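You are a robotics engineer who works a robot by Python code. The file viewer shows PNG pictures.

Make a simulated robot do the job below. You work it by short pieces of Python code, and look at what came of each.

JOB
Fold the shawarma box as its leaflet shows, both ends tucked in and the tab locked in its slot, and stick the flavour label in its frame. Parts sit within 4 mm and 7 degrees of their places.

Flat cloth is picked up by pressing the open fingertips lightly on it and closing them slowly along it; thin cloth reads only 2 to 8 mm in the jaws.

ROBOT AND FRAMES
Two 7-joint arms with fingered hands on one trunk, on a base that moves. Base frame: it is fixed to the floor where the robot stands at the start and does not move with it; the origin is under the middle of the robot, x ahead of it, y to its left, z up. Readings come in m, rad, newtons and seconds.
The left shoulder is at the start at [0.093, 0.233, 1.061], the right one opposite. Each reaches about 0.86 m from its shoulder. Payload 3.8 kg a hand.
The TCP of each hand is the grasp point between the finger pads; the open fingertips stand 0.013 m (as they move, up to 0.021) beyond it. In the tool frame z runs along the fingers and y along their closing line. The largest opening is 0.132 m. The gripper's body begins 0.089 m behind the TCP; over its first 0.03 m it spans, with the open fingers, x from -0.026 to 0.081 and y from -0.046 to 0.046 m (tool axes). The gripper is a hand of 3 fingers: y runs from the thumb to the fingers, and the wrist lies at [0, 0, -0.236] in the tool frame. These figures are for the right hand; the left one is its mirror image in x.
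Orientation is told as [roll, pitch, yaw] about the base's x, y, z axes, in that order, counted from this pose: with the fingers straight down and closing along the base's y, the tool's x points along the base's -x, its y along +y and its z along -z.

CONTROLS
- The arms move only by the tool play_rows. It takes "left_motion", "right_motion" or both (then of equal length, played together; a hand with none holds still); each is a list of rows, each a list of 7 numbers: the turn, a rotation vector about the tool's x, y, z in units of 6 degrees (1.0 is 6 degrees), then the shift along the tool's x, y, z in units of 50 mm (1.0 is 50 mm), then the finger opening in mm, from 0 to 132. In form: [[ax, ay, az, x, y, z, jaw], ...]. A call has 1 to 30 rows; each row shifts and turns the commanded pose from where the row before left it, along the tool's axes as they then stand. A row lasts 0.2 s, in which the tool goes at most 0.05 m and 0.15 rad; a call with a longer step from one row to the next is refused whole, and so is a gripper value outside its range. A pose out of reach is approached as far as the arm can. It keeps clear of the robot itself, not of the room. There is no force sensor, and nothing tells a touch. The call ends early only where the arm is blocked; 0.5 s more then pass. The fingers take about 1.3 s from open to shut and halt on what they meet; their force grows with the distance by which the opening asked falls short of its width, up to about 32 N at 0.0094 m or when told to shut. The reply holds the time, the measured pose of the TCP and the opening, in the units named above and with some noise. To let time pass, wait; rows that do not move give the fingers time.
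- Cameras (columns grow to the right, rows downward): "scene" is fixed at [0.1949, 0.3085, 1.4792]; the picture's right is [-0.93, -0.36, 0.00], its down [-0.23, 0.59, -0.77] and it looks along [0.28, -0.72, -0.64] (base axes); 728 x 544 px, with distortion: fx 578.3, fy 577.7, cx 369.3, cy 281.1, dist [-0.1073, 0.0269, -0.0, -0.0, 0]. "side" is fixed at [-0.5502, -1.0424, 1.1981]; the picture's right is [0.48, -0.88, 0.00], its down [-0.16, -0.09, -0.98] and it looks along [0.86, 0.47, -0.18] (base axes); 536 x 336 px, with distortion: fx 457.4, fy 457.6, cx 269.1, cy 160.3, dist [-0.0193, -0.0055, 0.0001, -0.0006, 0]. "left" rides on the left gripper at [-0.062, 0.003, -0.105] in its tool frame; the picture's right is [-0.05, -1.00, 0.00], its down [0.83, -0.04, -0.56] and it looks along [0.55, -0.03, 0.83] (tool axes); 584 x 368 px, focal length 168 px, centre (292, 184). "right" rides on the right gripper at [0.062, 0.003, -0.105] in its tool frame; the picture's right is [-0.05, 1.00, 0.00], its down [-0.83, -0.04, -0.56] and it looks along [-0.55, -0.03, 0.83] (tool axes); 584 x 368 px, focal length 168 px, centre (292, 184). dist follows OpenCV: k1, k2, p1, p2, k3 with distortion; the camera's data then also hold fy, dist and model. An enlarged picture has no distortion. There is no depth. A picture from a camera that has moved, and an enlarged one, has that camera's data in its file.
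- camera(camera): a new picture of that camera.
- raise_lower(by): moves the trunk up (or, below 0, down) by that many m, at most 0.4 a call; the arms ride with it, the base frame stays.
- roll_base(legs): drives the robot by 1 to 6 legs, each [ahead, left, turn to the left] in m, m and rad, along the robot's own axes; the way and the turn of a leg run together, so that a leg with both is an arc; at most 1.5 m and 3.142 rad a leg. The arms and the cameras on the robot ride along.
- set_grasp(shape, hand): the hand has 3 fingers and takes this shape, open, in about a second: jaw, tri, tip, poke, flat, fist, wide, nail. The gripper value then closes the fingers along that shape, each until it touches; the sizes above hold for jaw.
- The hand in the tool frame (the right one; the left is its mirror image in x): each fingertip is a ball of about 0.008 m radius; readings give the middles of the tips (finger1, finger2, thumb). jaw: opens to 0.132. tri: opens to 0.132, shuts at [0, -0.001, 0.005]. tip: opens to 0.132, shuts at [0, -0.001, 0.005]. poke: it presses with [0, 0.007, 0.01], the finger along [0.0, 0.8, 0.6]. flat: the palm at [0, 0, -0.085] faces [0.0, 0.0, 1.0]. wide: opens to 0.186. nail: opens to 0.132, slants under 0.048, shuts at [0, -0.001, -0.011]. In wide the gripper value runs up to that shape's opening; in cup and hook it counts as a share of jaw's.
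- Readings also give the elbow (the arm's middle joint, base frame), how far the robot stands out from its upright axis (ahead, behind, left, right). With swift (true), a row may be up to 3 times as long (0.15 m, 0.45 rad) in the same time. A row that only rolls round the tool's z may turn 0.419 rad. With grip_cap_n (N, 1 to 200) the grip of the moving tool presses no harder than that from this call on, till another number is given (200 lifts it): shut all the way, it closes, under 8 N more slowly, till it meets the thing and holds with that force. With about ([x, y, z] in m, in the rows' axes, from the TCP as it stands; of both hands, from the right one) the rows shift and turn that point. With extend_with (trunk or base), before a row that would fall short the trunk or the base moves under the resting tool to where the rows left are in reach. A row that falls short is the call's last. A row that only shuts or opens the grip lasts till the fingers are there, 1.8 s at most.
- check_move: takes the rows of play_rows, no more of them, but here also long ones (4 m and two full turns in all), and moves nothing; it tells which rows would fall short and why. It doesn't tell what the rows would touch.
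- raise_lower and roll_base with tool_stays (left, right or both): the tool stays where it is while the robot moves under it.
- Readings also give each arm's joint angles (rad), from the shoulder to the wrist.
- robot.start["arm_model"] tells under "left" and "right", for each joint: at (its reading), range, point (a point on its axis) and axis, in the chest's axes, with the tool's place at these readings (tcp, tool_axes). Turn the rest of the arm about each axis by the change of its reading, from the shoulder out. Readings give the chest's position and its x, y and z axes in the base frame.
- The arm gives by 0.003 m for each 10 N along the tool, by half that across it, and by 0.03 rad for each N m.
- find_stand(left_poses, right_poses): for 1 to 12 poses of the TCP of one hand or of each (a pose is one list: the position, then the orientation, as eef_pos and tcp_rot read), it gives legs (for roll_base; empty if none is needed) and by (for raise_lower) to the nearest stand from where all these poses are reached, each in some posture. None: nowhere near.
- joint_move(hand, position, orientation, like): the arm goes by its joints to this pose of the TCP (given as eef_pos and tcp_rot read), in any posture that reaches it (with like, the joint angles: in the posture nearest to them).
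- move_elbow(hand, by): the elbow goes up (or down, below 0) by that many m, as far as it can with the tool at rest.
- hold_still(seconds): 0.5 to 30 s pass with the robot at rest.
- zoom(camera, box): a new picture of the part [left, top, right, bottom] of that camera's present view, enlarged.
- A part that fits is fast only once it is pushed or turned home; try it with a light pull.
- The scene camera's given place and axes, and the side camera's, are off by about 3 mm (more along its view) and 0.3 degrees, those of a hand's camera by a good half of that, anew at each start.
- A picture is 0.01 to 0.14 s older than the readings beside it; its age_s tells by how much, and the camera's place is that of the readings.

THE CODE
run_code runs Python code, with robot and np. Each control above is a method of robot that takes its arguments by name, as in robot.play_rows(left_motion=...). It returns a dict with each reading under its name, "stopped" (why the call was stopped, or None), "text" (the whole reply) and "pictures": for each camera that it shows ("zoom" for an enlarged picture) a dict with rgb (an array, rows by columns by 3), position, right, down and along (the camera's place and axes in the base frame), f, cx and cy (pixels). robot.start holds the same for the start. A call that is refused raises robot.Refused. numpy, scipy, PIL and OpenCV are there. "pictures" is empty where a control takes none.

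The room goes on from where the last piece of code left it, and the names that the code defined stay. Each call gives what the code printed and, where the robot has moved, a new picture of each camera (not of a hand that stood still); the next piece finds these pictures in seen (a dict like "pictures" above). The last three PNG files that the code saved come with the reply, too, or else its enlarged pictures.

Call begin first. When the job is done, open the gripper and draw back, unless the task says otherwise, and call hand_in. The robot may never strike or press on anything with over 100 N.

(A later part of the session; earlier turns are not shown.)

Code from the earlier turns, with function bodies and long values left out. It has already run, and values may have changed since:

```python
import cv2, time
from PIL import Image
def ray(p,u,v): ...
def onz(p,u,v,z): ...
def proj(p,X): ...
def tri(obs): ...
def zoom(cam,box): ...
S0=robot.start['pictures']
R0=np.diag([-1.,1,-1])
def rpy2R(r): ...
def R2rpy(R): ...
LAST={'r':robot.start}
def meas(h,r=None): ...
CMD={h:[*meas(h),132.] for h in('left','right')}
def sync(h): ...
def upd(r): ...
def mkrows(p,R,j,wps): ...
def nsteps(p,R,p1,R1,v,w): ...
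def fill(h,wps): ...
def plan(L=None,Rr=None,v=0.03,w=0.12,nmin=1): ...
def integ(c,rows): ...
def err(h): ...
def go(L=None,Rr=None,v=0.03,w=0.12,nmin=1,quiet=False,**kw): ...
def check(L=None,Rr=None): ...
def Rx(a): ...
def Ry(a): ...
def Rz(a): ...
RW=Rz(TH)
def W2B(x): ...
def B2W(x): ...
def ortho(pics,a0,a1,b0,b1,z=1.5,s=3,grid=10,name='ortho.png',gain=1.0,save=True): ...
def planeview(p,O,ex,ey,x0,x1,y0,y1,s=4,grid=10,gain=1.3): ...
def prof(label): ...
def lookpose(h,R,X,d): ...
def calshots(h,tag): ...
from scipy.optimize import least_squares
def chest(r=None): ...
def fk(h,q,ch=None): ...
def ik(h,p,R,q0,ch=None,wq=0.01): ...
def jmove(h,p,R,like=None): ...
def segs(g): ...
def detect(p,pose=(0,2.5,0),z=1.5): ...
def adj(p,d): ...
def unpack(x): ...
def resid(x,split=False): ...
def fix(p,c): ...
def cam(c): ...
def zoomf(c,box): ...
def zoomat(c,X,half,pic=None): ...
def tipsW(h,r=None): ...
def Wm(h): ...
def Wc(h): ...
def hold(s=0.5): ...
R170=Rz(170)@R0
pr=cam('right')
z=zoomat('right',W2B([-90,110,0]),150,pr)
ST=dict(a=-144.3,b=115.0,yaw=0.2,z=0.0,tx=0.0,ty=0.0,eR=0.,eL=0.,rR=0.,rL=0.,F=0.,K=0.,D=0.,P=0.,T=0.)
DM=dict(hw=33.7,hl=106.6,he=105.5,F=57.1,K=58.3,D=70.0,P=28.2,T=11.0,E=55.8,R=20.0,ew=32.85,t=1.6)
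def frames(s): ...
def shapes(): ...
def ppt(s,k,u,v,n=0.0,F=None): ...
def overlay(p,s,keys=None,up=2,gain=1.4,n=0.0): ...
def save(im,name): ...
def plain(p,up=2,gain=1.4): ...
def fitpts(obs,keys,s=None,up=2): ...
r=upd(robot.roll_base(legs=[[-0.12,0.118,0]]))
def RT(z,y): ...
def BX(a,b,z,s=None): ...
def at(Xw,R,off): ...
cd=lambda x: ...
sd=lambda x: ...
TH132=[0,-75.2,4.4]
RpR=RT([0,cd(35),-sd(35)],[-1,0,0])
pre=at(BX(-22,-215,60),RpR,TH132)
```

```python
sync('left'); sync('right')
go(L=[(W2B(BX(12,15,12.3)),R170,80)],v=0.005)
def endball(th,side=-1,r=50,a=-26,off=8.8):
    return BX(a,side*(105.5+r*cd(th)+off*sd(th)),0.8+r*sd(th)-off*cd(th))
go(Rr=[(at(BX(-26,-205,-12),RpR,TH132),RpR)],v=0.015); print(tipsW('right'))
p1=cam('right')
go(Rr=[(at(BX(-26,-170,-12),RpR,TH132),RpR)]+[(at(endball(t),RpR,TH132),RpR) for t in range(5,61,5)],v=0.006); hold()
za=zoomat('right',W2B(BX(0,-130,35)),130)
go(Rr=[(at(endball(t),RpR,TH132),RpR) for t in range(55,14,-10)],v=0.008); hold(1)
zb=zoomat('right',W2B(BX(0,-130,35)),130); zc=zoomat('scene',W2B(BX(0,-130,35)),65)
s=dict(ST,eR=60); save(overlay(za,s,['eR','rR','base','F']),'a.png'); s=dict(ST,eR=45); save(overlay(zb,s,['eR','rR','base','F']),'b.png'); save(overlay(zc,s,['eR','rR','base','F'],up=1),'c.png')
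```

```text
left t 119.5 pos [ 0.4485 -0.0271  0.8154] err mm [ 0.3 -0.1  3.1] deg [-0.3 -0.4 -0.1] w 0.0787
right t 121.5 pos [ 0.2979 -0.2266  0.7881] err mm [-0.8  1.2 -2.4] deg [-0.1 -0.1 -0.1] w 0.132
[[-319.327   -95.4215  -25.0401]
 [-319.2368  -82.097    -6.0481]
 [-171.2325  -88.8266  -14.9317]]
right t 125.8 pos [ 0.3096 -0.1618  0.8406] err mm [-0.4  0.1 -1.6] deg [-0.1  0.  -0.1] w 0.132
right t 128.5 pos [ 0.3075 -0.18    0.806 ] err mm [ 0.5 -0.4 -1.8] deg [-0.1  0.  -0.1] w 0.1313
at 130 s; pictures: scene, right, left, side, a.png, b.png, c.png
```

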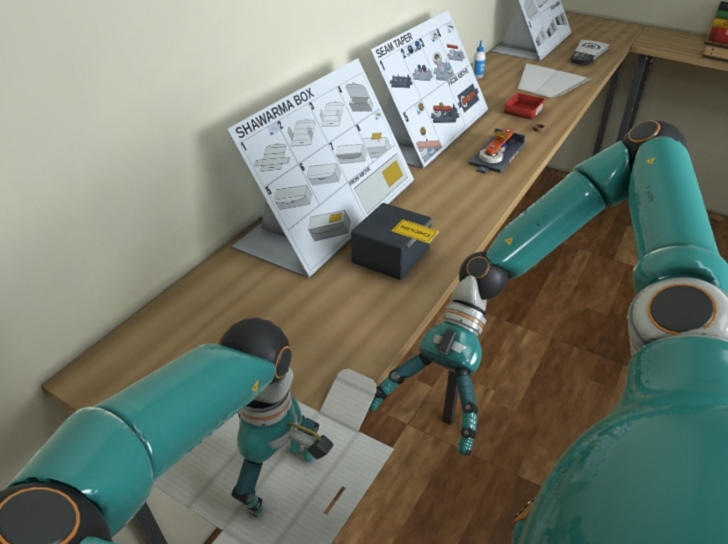

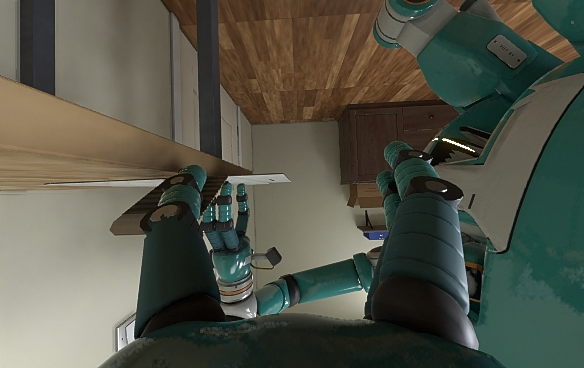

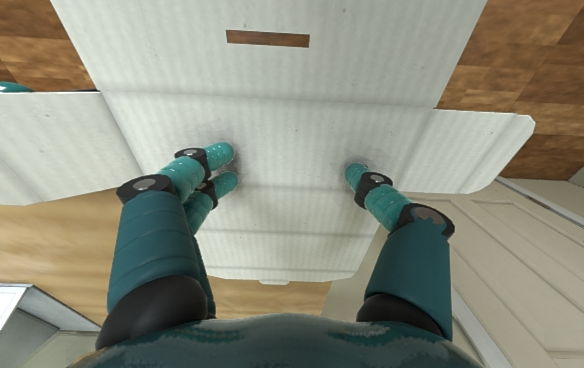

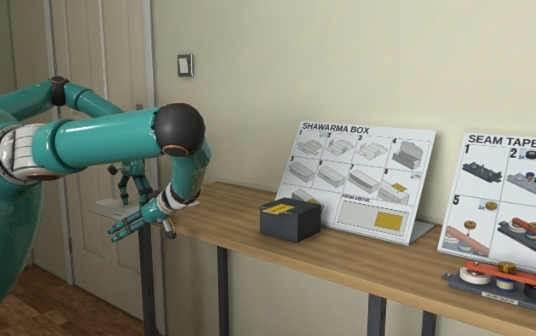

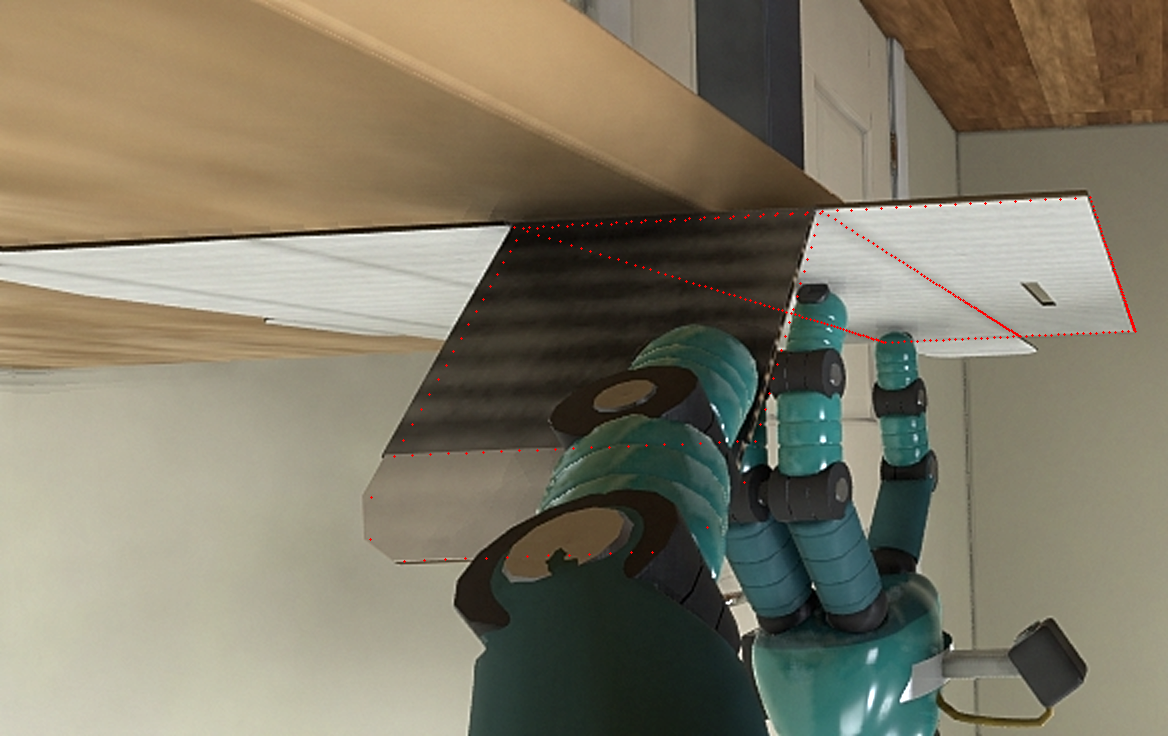

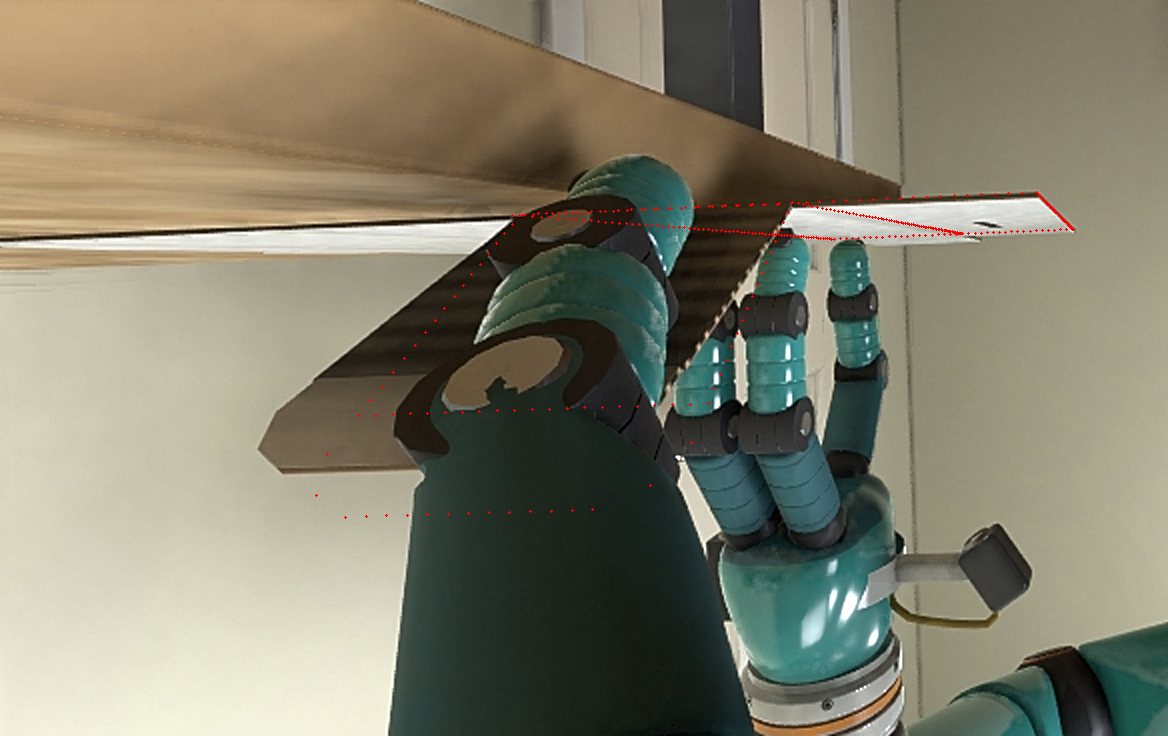

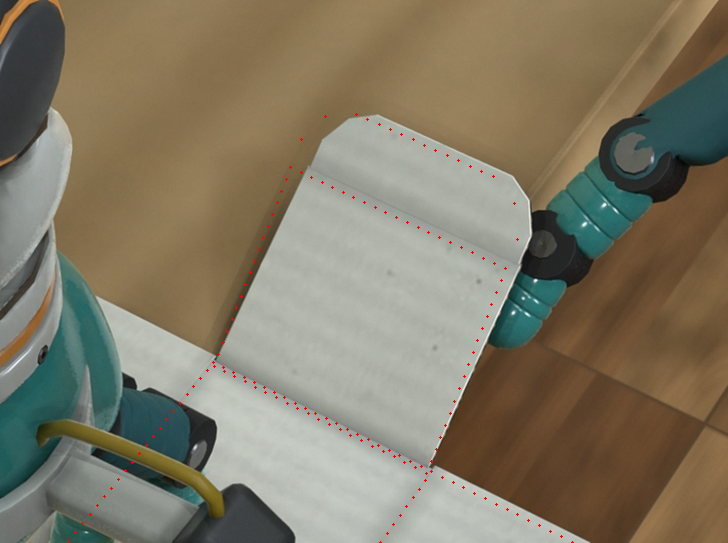

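```python
from scipy.optimize import minimize
def grads(p,sig):
    key='_g%g'%sig
    if key not in p:
        im=np.log(cv2.GaussianBlur(p['rgb'].astype(np.float32),(0,0),sig)+12)
        p[key]=(cv2.Sobel(im,cv2.CV_32F,1,0,ksize=3)/8*sig,cv2.Sobel(im,cv2.CV_32F,0,1,ksize=3)/8*sig)
    return p[key]
def edgepts(panels,step=3):
    E={}
    for k in panels:
        poly=np.array(shapes()[k]); P=[];T=[]
        for i in range(len(poly)):
            a,b=poly[i],poly[(i+1)%len(poly)]
            if a[0]==0 and b[0]==0 and k not in('eR','eL','F','K'): continue
            L=np.linalg.norm(b-a); N=max(2,int(L/step))
            for t in (np.arange(N)+.5)/N: P.append(a+(b-a)*t);T.append((b-a)/L)
        E[k]=(np.array(P),np.array(T))
    return E
def score(pics,s,E,sig):
    F=frames(s); X=[];D=[]
    for k,(P,T) in E.items():
        o,U,V,N=F['F' if k=='slot' else k]; X.append(o+P[:,:1]*U+P[:,1:]*V); D.append(T[:,:1]*U+T[:,1:]*V)
    X=np.vstack(X);D=np.vstack(D); tot=0
    for p in pics:
        uv=proj(p,W2B(X)); t=proj(p,W2B(X+D*0.5))-uv; t/=np.linalg.norm(t,axis=1,keepdims=True)+1e-9
        gx,gy=grads(p,sig); u=uv[:,:1].astype(np.float32);v=uv[:,1:].astype(np.float32)
        a=cv2.remap(gx,u,v,cv2.INTER_LINEAR)[:,0];b=cv2.remap(gy,u,v,cv2.INTER_LINEAR)[:,0]
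        gn=np.abs(-a*t[:,1:]+b*t[:,:1]).max(1); gt=np.abs(a*t[:,:1]+b*t[:,1:]).max(1)
        tot+=np.tanh(np.clip(gn-gt,0,None)/0.12).sum()
    return tot
def efit(pics,panels,ranges,s=None,sig=2.0,verbose=True):
    """ranges: key -> (lo,hi,step) for a grid search, or None for only local refinement"""
    import itertools
    s=dict(s or ST); E=edgepts(panels); gk=[k for k in ranges if ranges[k]]
    if gk:
        best=max(itertools.product(*[np.arange(*ranges[k]) for k in gk]),key=lambda x:score(pics,dict(s,**dict(zip(gk,x))),E,sig*1.5)); s.update(zip(gk,best))
    ks=list(ranges)
    for sg in(sig*1.5,sig):
        x0=np.array([s[k] for k in ks],float)
        so=minimize(lambda x:-score(pics,dict(s,**dict(zip(ks,x))),E,sg),x0,method='Nelder-Mead',options=dict(initial_simplex=np.vstack([x0,x0+np.eye(len(ks))*1.0]),xatol=0.03,fatol=0.01,maxfev=1500))
        s.update(zip(ks,map(float,so.x)))
    if verbose: print({k:round(s[k],1) for k in ks},'score',round(-so.fun,1))
    return s
efit([za],['eR','rR'],dict(eR=(40,70,1),rR=None))
efit([zb,zc],['eR','rR'],dict(eR=(20,60,1),rR=None))
go(Rr=[(at(BX(-30,-215,-10),RpR,TH132),RpR)],v=0.008); hold(1)
zc=zoomat('scene',W2B(BX(0,-130,35)),65); zb=zoomat('right',W2B(BX(0,-130,35)),130); zl=cam('left')
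s=efit([zb,zc,zl],['eR','rR'],dict(eR=(10,60,1),rR=None))
hold(10); zc=zoomat('scene',W2B(BX(0,-130,35)),65); s=efit([zc],['eR','rR'],dict(eR=(10,60,1),rR=None))
save(overlay(zc,s,['eR','rR','base','F'],up=1),'c.png')
```

```text
{'eR': 55.7, 'rR': 1.5} score 45.9
{'eR': 33.9, 'rR': 4.9} score 107.2
right t 131.5 pos [ 0.2923 -0.2377  0.7906] err mm [-0.7 -0.8 -1.9] deg [0. 0. 0.] w 0.1313
{'eR': 33.1, 'rR': 5.8} score 139.1
{'eR': 34.5, 'rR': 2.8} score 48.4
at 143 s; pictures: scene, right, side, c.png
```

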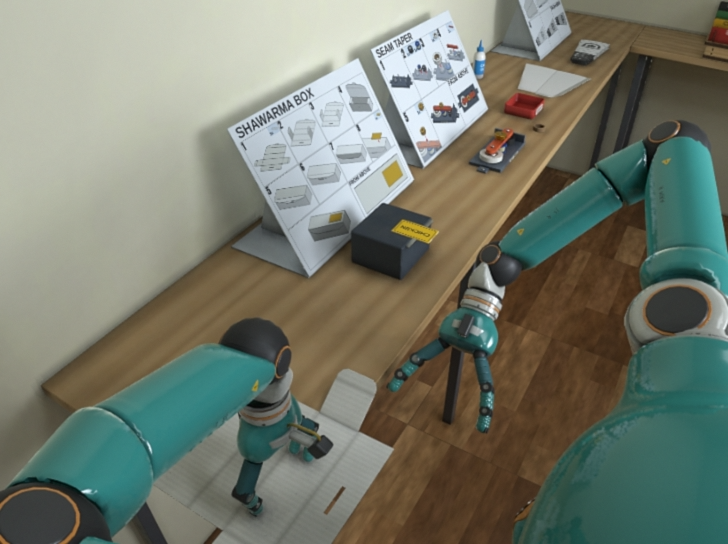

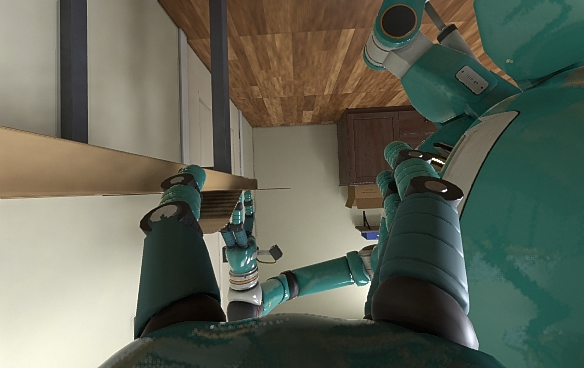

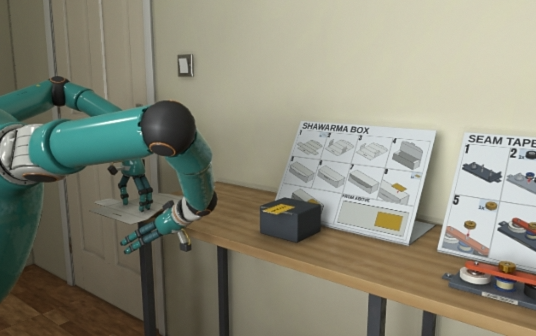

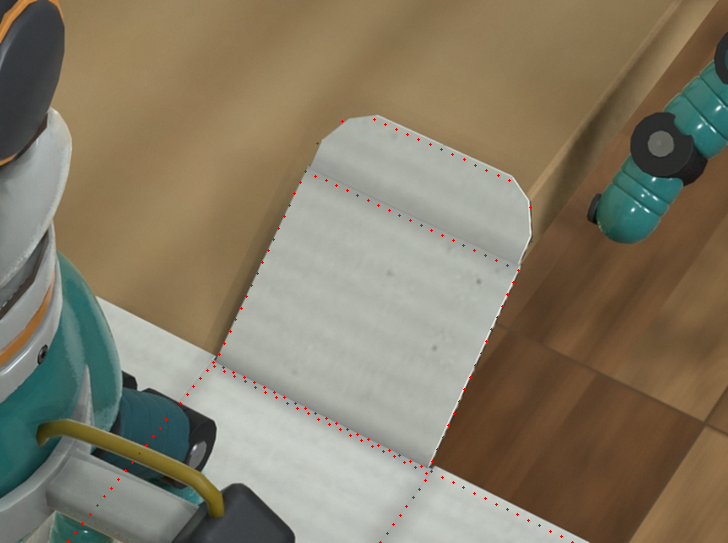

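```python
def push_end(h,Rp,side,t0,t1,back,r=46,a=-22,tip=TH132):
    W=[(at(endball(t,side,r,a),Rp,tip),Rp) for t in list(np.arange(t0,t1,5))+[t1]]
    go(**{'L' if h=='left' else 'Rr':W},v=0.006,quiet=True); hold(0.8); print('ball',tipsW(h)[2],'want',endball(t1,side,r,a))
    pics=[zoomat('scene',W2B(BX(0,side*110,35)),65),zoomat(h,W2B(BX(0,side*110,35)),130)]
    W=[(at(endball(t,side,r,a),Rp,tip),Rp) for t in np.arange(t1-8,back-1,-8)]
    go(**{'L' if h=='left' else 'Rr':W},v=0.006,quiet=True); hold(0.8)
    return pics,[zoomat('scene',W2B(BX(0,side*110,35)),65),zoomat(h,W2B(BX(0,side*110,35)),130)]
sync('right')
go(Rr=[(at(endball(20,-1,50,-26),RpR,TH132),RpR)],v=0.01)
pa,pb=push_end('right',RpR,-1,35,105,55)
sa=efit(pa,['eR','rR'],dict(eR=(90,115,1),rR=None)); sb=efit(pb,['eR','rR'],dict(eR=(60,100,1),rR=None))
save(np.hstack([overlay(pa[0],sa,['eR','rR'],up=1),overlay(pb[0],sb,['eR','rR'],up=1)]),'a.png'); save(overlay(pb[1],sb,['eR','rR']),'b.png')
```

```text
right t 144.3 pos [ 0.3077 -0.1794  0.8123] err mm [ 0.6 -0.4  0.1] deg [-0.1 -0.   0.4] w 0.1313
ball [-166.9427   13.3501   46.1255] want [-165.9435   12.8294   47.5102]
{'eR': 106.6, 'rR': 0.7} score 101.3
{'eR': 70.9, 'rR': -1.4} score 93.2
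at 152 s; pictures: scene, right, side, a.png, b.png
```

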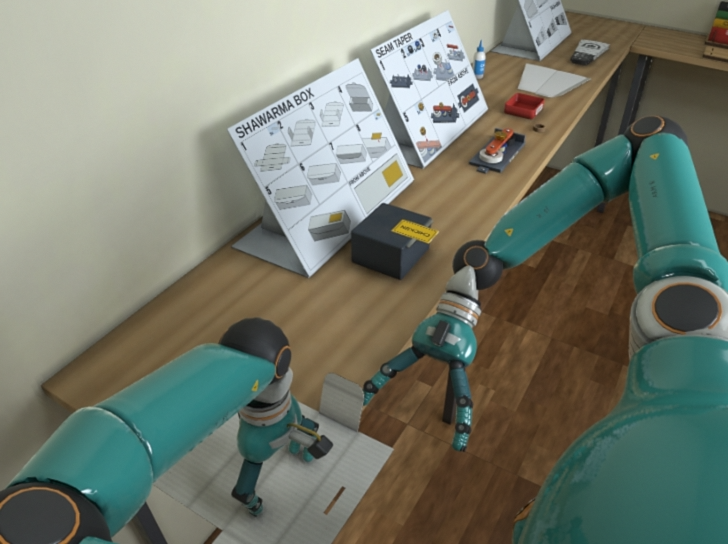

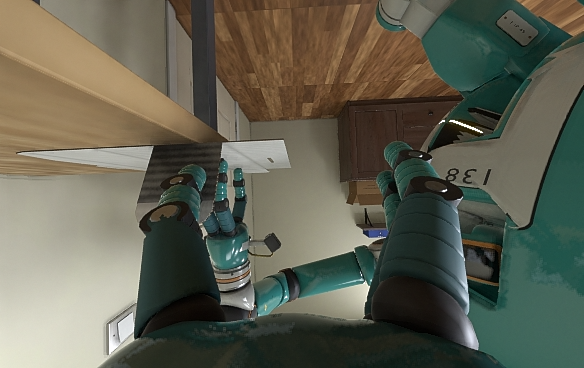

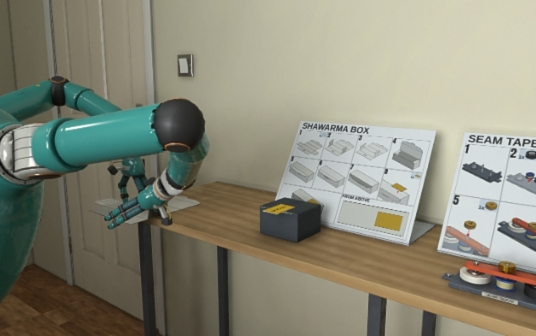

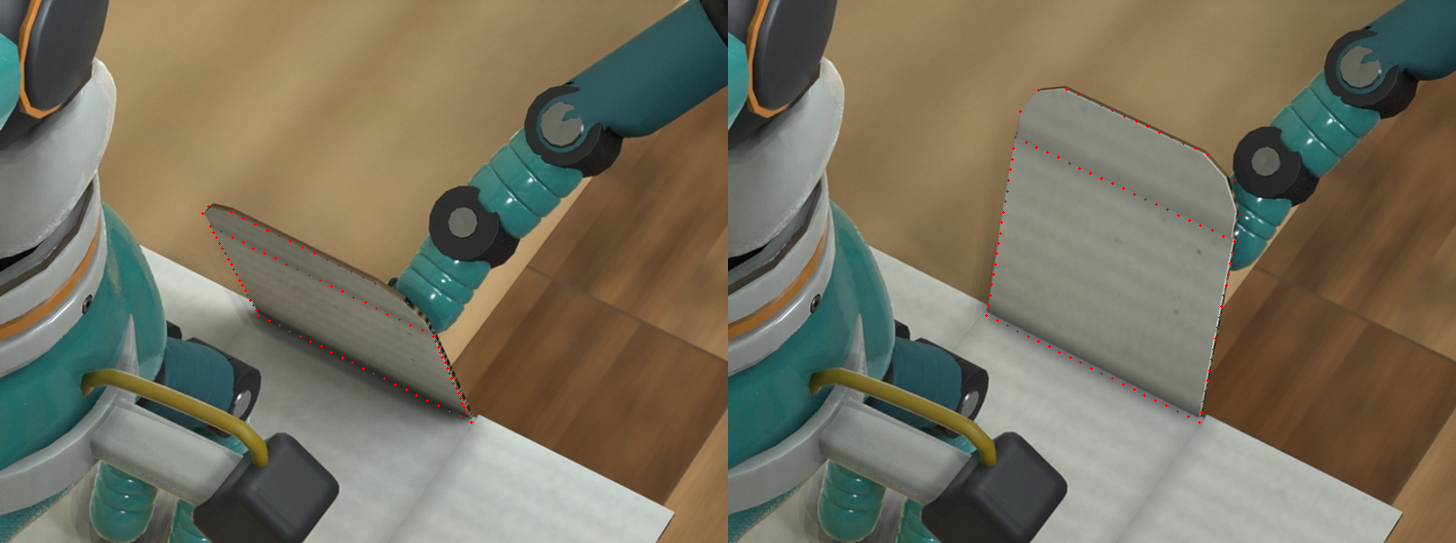

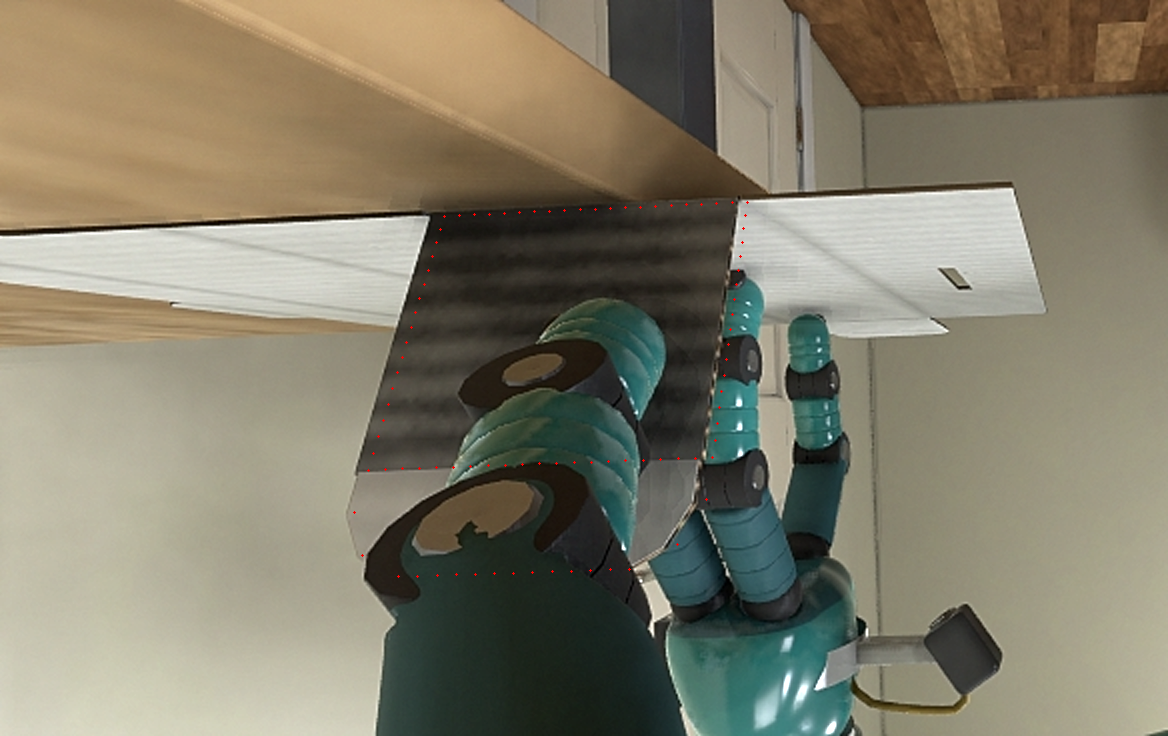

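```python
_fr=frames
def frames(s):
    Rb=Rz(s['yaw'])@Ry(s['ty'])@Rx(s['tx']); o=np.array([s['a'],s['b'],s['z']+DM['t']]); A,B,Z=Rb.T
    F={'base':(o,A,B,Z)}
    def child(o,u,v,n,L,ang):
        c,sn=np.cos(np.radians(ang)),np.sin(np.radians(ang)); return (o+u*L,u*c+n*sn,v,n*c-u*sn)
    F['F']=child(o,-A,B,Z,DM['hw'],s['F']); F['K']=child(o,A,B,Z,DM['hw'],s['K'])
    F['D']=child(*F['K'],DM['K'],s['D']); F['P']=child(*F['D'],DM['D'],s['P']); F['T']=child(*F['P'],DM['P'],s['T'])
    F['eR']=child(o,-B,A,Z,DM['he'],s['eR']); F['eL']=child(o,B,A,Z,DM['he'],s['eL'])
    F['rR']=child(*F['eR'],DM['E'],s['rR']); F['rL']=child(*F['eL'],DM['E'],s['rL'])
    return F
def endball(th,side=-1,r=50,a=-26,off=9.6):
    return BX(a,side*(105.5+r*cd(th)+off*sd(th)),1.6+r*sd(th)-off*cd(th))
R165=Rz(165)@R0
go(L=[(W2B(BX(12,15,24)),R170,80),(W2B(BX(12,33,24)),R165,50)],v=0.008,quiet=True); hold(); print(err('left'))
go(L=[(W2B(BX(12,33,13.0)),R165,50)],v=0.004)
pa,pb=push_end('right',RpR,-1,65,127,66)
sa=efit(pa,['eR','rR'],dict(eR=(115,135,1),rR=None,a=None,b=None)); sb=efit(pb,['eR','rR'],dict(eR=(70,100,1),rR=None,a=None,b=None))
save(np.hstack([overlay(pa[0],sa,['eR','rR'],up=1),overlay(pb[0],sb,['eR','rR'],up=1)]),'a.png')
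```

```text
(array([-0.1036, -0.3863,  0.5   ]), array([ 0.1771, -0.2252,  0.1268]))
left t 155.1 pos [ 0.4505 -0.0099  0.8153] err mm [-0.8 -0.7  2.3] deg [ 0.  -0.2  0.1] w 0.0491
ball [-167.3812   29.9662   44.2424] want [-166.0015   29.4403   44.1147]
{'eR': 126.3, 'rR': 2.8, 'a': -144.2, 'b': 113.9} score 125.8
{'eR': 88.4, 'rR': 3.2, 'a': -143.6, 'b': 113.3} score 102.7
at 164 s; pictures: scene, right, left, side, a.png
```

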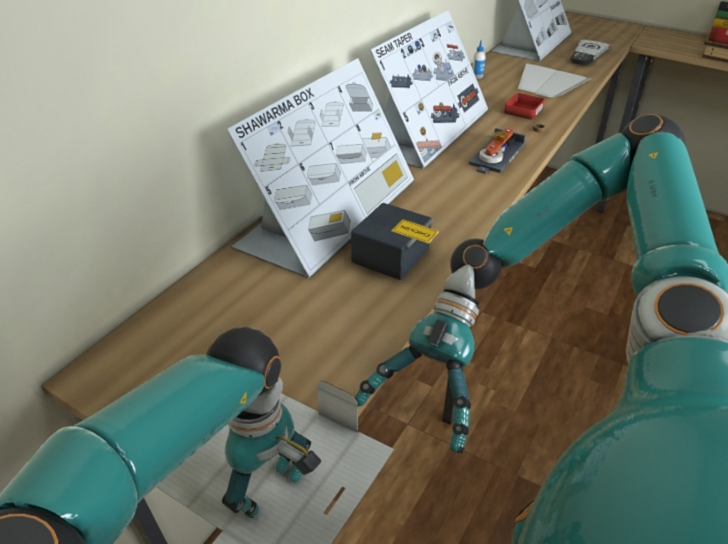

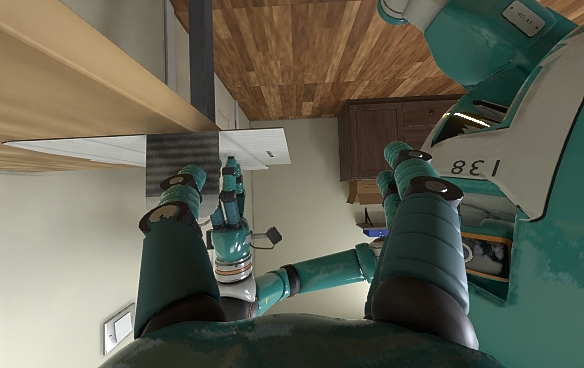

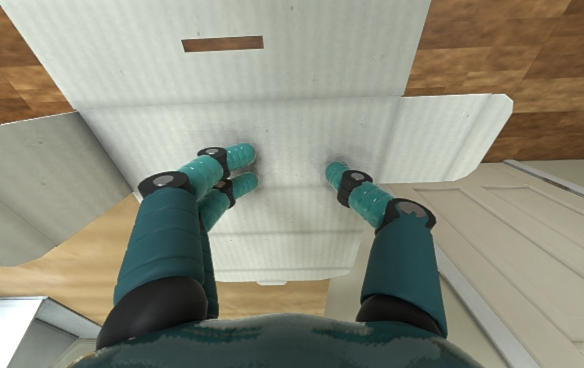

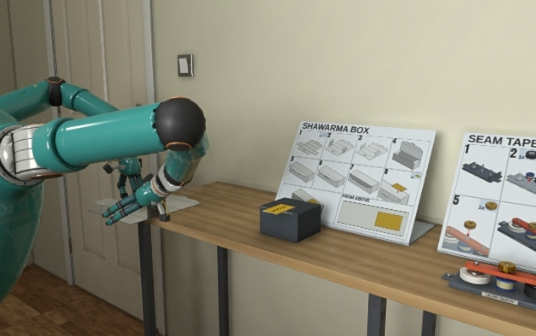

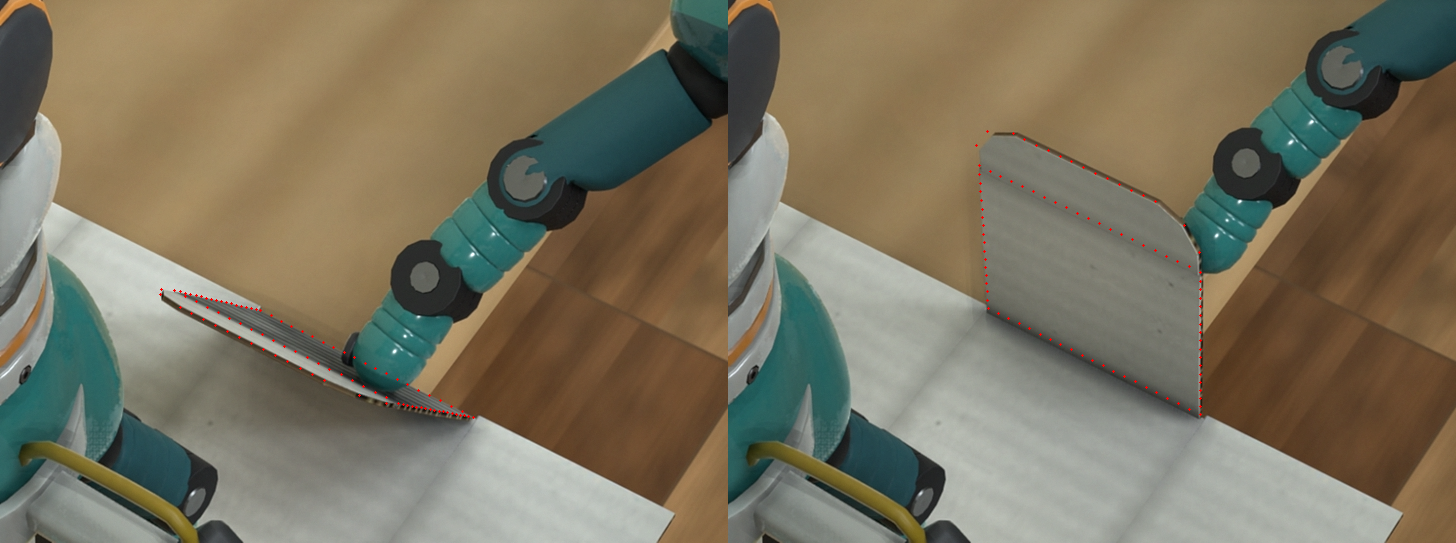

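```python
ST.update(eR=87.5,rR=2)
def G1(h,W,**k): return go(**{'L' if h=='left' else 'Rr':W},**k)
def settle(h,n=1):
    """in free air: bring the measured pose onto the wanted one"""
    p,R,j=CMD[h]; p=p.copy()
    for i in range(n):
        hold(); sync(h); G1(h,[(p,R,j)],quiet=True)
RpL=RT([0,-cd(35),-sd(35)],[-1,0,0])
go(L=[(W2B(BX(12,33,30)),R165,50)],Rr=[(at(BX(-26,-175,60),RpR,TH132),RpR)],v=0.01,quiet=True)
WL=[(W2B(BX(0,60,120)),R165,132),(W2B(BX(-80,200,120)),Rz(100)@R0),(at(BX(-10,215,50),RpL,TH132),RpL)]
check(L=WL); go(L=WL)
WR=[(W2B(BX(-60,-170,140)),Rz(110)@R0,50),(W2B(BX(12,-28,130)),R170,50),(W2B(BX(12,-28,30)),R170,50)]
check(Rr=WR); go(Rr=WR); settle('right'); settle('left')
print(LAST['r']['left_joint angles'],LAST['r']['right_joint angles'])
pr=cam('right'); zl=zoomat('left',W2B(BX(0,100,0)),130); zs=zoomat('side',W2B(BX(0,0,30)),60)
s=efit([pr,zl],['F','eL','rL','K','slot'],dict(a=None,b=None,yaw=None),sig=1.5)
save(overlay(pr,s),'a.png')
```

```text
every row is in reach
left fingertips at the last pose, as now bent (base frame): [[0.355, 0.199, 0.84], [0.352, 0.185, 0.86], [0.419, 0.182, 0.851]]
left t 169.9 pos [0.3863 0.1912 0.853 ] err mm [-0.9  0.7  0.5] deg [ 0.  -0.   0.2] w 0.1321
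every row is in reach
right fingertips at the last pose, as now bent (base frame): [[0.439, -0.143, 0.824], [0.415, -0.139, 0.824], [0.452, 0.006, 0.825]]
right t 175.0 pos [ 0.4411 -0.0674  0.8299] err mm [ 0.2  1.9 -0.1] deg [ 0.  -0.   0.3] w 0.0495
[1.904, 1.927, -1.827, 2.192, -0.403, 0.771, -0.12] [2.171, 0.833, -1.541, 1.813, -1.41, 1.372, -0.143]
{'a': -143.5, 'b': 113.9, 'yaw': 0.4} score 458.2
at 177 s; pictures: scene, right, left, side, a.png
```

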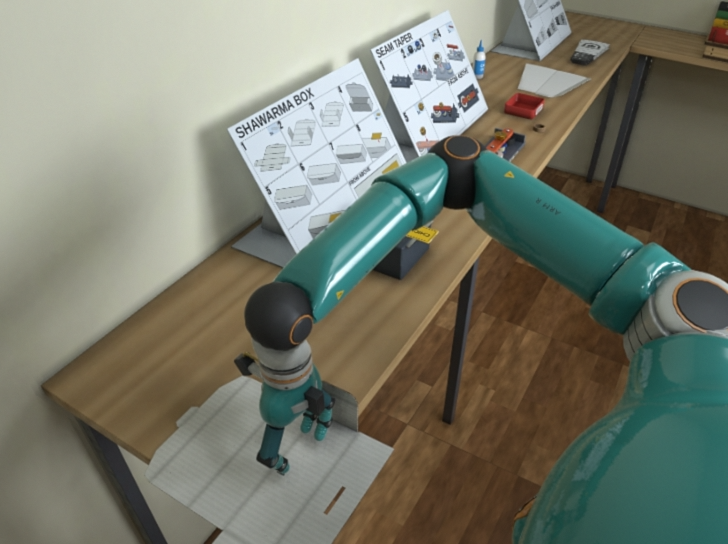

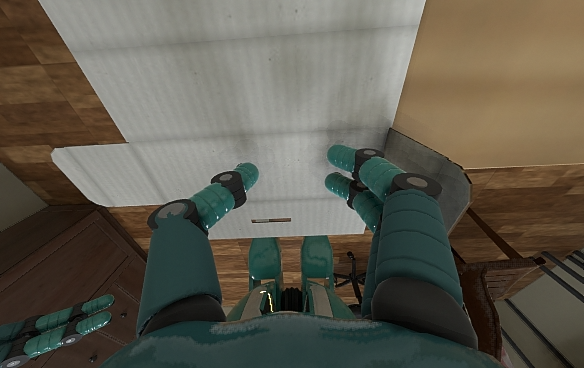

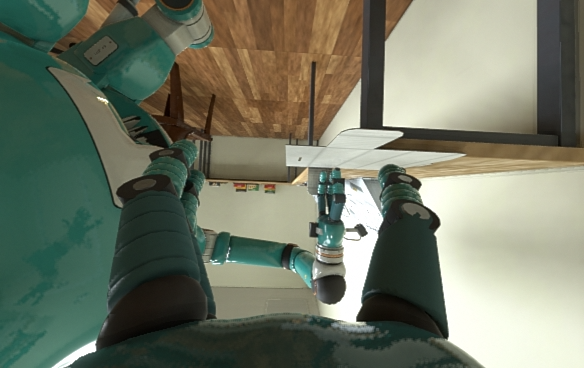

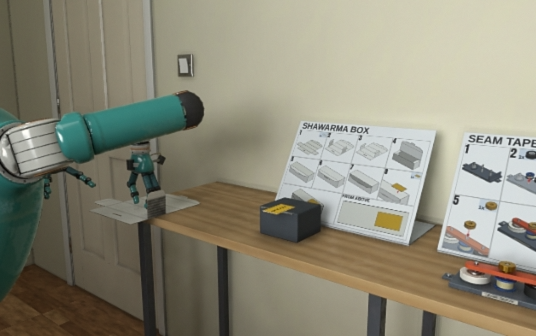

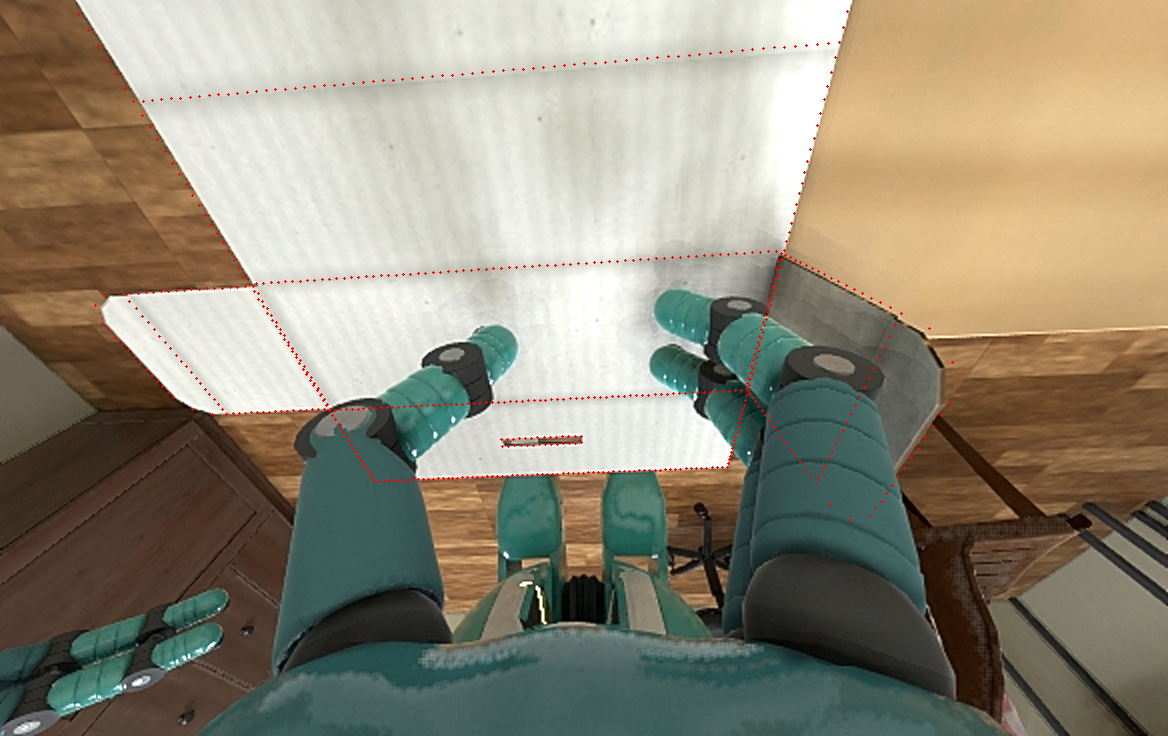

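```python
ST.update(a=-143.8,b=114.3,yaw=0.3)
go(Rr=[(W2B(BX(12,-28,13.0)),R170,50)],v=0.004)
go(L=[(at(BX(-12,205,-14),RpL,TH132),RpL),(at(BX(-12,170,-14),RpL,TH132),RpL)],v=0.012)
def push_end(h,Rp,side,t0,t1,back,r=46,a=-22,tip=TH132):
    o='left' if h=='right' else 'right'
    def shots(): return [zoomat(o,W2B(BX(0,side*105,35)),130),zoomat(h,W2B(BX(0,side*110,35)),130)]+([zoomat('scene',W2B(BX(0,side*110,35)),65)] if side<0 else [])
    W=[(at(endball(t,side,r,a),Rp,tip),Rp) for t in list(np.arange(t0,t1,5))+[t1]]
    G1(h,W,v=0.006,quiet=True); hold(0.8); print('ball',tipsW(h)[2],'want',endball(t1,side,r,a))
    pics=shots()
    W=[(at(endball(t,side,r,a),Rp,tip),Rp) for t in np.arange(t1-8,back-1,-8)]
    G1(h,W,v=0.006,quiet=True); hold(0.8)
    return pics,shots()
pa,pb=push_end('left',RpL,1,5,125,66,a=-12)
sa=efit(pa,['eL','rL'],dict(eL=(115,135,1),rL=None,a=None,b=None)); sb=efit(pb,['eL','rL'],dict(eL=(70,100,1),rL=None,a=None,b=None))
save(overlay(pb[0],sb,['eL','rL']),'a.png'); save(overlay(pb[1],sb,['eL','rL']),'b.png')
```

```text
right t 178.1 pos [ 0.4418 -0.0699  0.8154] err mm [0.5 0.2 2.4] deg [-0.1 -0.  -0.2] w 0.0501
left t 180.5 pos [0.3781 0.1443 0.7877] err mm [ 0.5 -1.4 -0.8] deg [ 0.1 -0.   0.2] w 0.1321
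ball [-157.621   202.4783   45.8869] want [-156.2553  201.2153   44.7873]
{'eL': 123.7, 'rL': 1.8, 'a': -145.6, 'b': 117.7} score 112.6
{'eL': 83.6, 'rL': -3.3, 'a': -144.3, 'b': 113.8} score 96.0
at 191 s; pictures: scene, right, left, side, a.png, b.png
```

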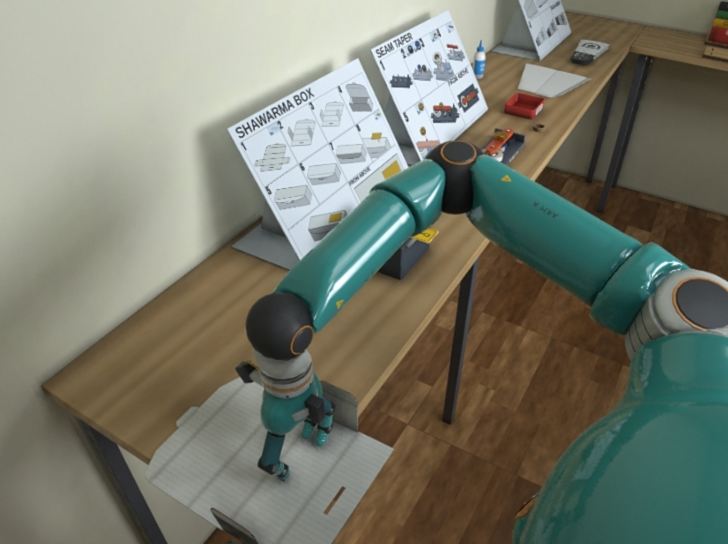

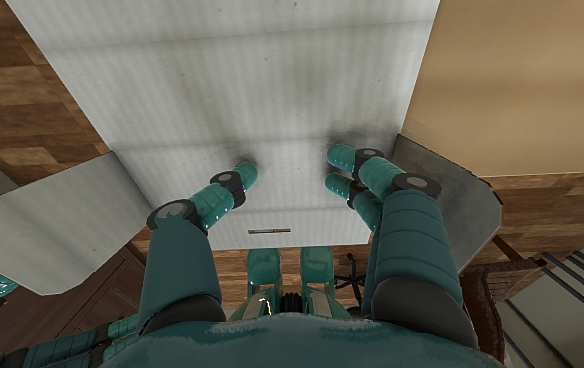

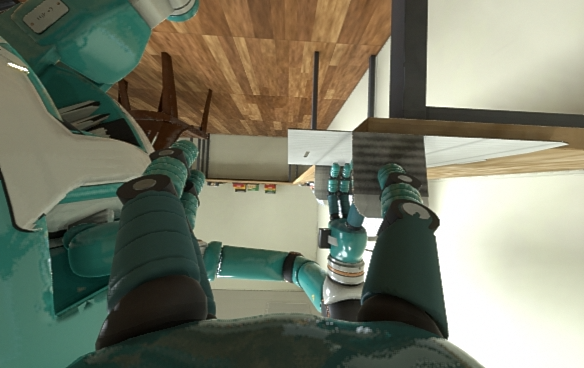

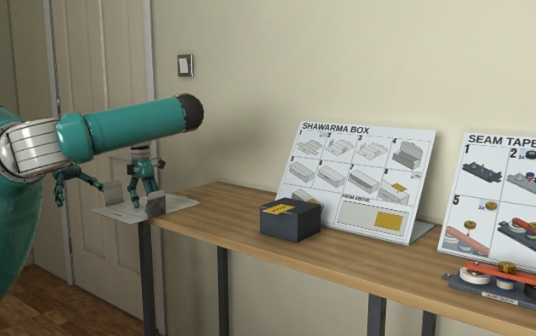

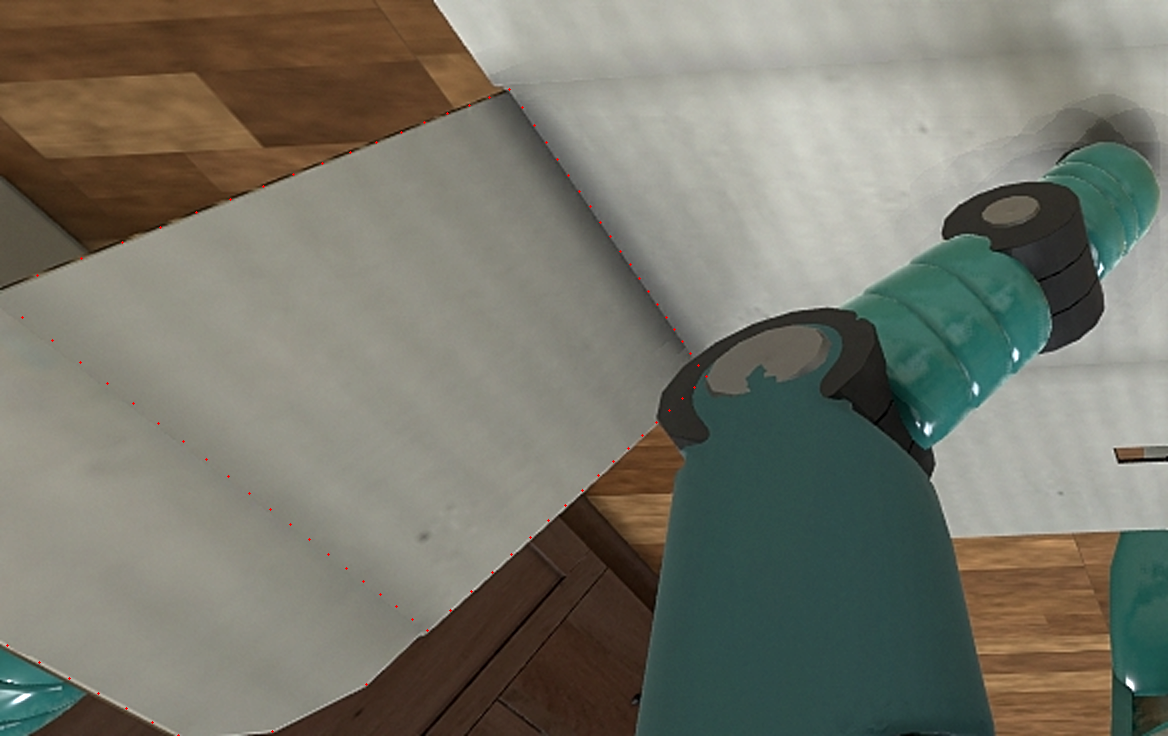

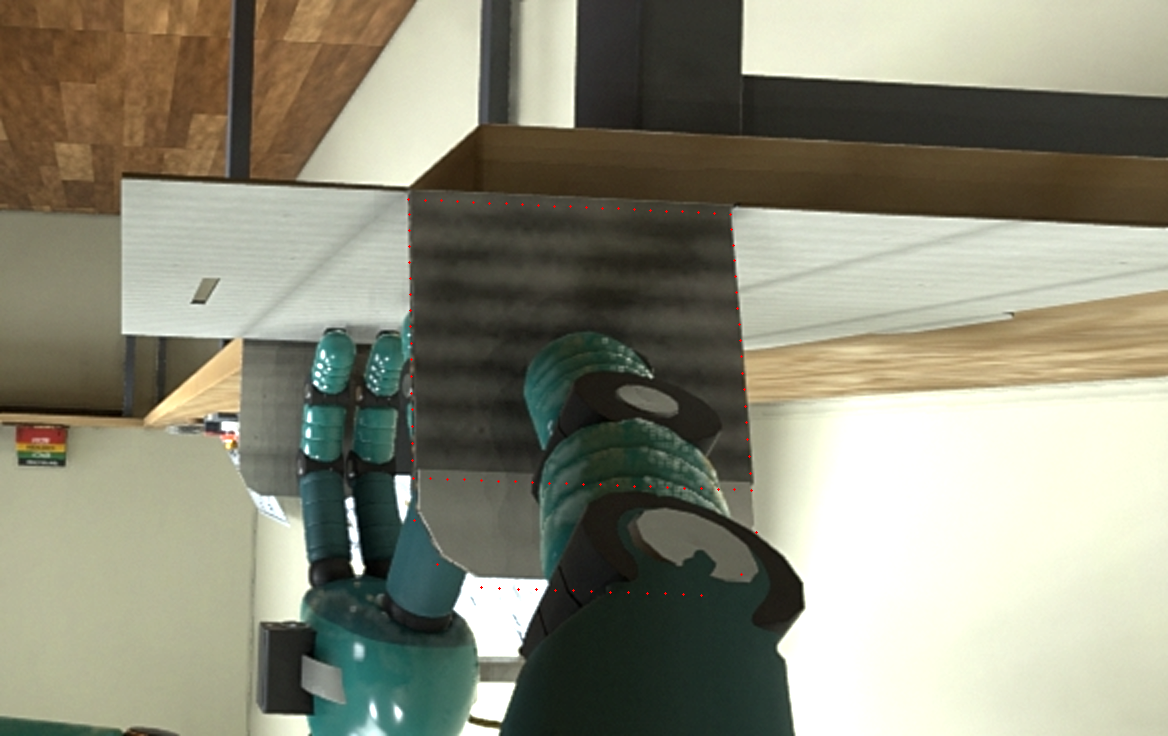

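```python
ST.update(eL=84,rL=0)
def polar(rho,psi,side,a=0): return BX(a,side*(105.5+rho*cd(psi)),1.6+rho*sd(psi))
ReL=RT([0,-cd(52),-sd(52)],[-1,0,0]); ReR=RT([0,cd(52),-sd(52)],[-1,0,0])
def ballto(h,pts,R,tip=TH132,v=0.005,**k):
    G1(h,[(at(p,R,tip),R) for p in pts],v=v,quiet=True,**k)
ballto('left',[polar(65,50,1,-5)],RpL,v=0.01); ballto('left',[polar(82.3,66,1,-5)],ReL,v=0.01); settle('left')
print(tipsW('left')[2],polar(82.3,66,1,-5),LAST['r']['left_fingertips'])
ballto('left',[polar(82.3,t,1,-5) for t in range(70,107,4)],ReL); hold()
def lookL(name='a.png',g=dict(eL=(75,125,2),rL=(-10,60,3))):
    zs=zoomat('side',W2B(BX(0,100,45)),40,fix(S0['side'],'side')); pr=cam('right'); zr=zoomat('right',W2B(BX(0,90,45)),130,pr)
    s=efit([zs,zr],['eL','rL'],g)
    save(np.hstack([overlay(zs,s,['eL','rL'],up=1.5)[:498],overlay(zr,s,['eL','rL'],up=1.36)[:498]]),name); print('ball',tipsW('left')[2]); return s
s=lookL()
```

```text
[-150.2179  253.4484   78.7466] [-149.5276  253.2463   76.7848] [[-0.0125, 0.0741, 0.0051], [0.0118, 0.0744, 0.0045], [0.0003, -0.0748, 0.0039]]
{'eL': 112.4, 'rL': -7.2} score 110.8
ball [-150.1328  198.0756   80.9466]
at 199 s; pictures: scene, left, side, a.png
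```

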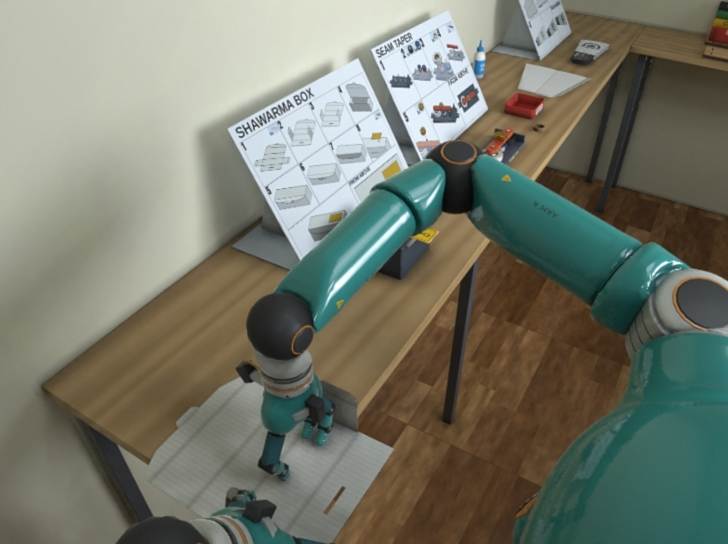

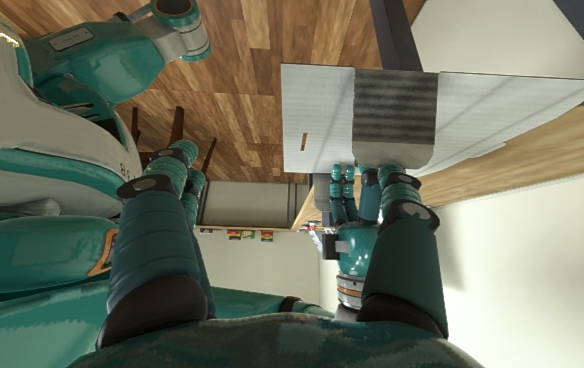

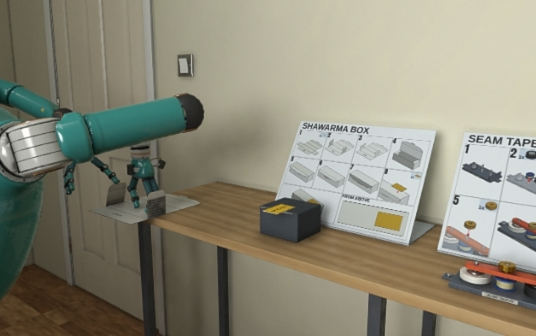

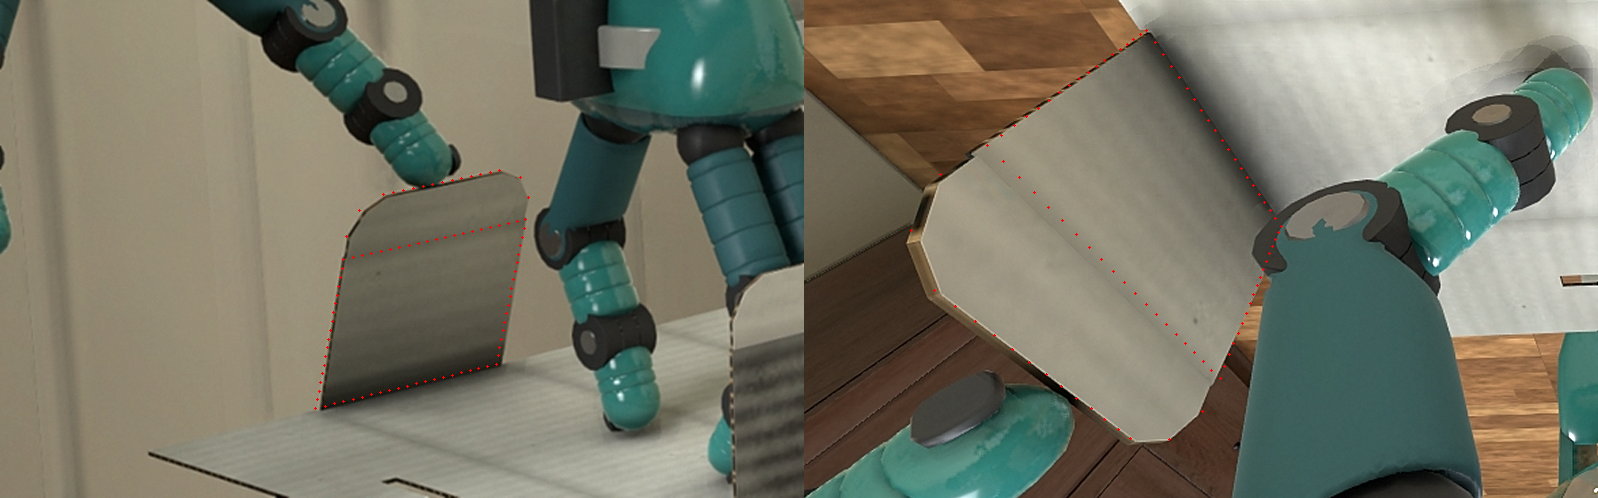

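```python
ballto('left',[polar(79.3,106,1,-5)],ReL,v=0.001); hold()
s=lookL()
```

```text
{'eL': 114.1, 'rL': -6.6} score 104.6
ball [-149.1887  197.3282   76.6466]
at 201 s; pictures: scene, side, a.png
```

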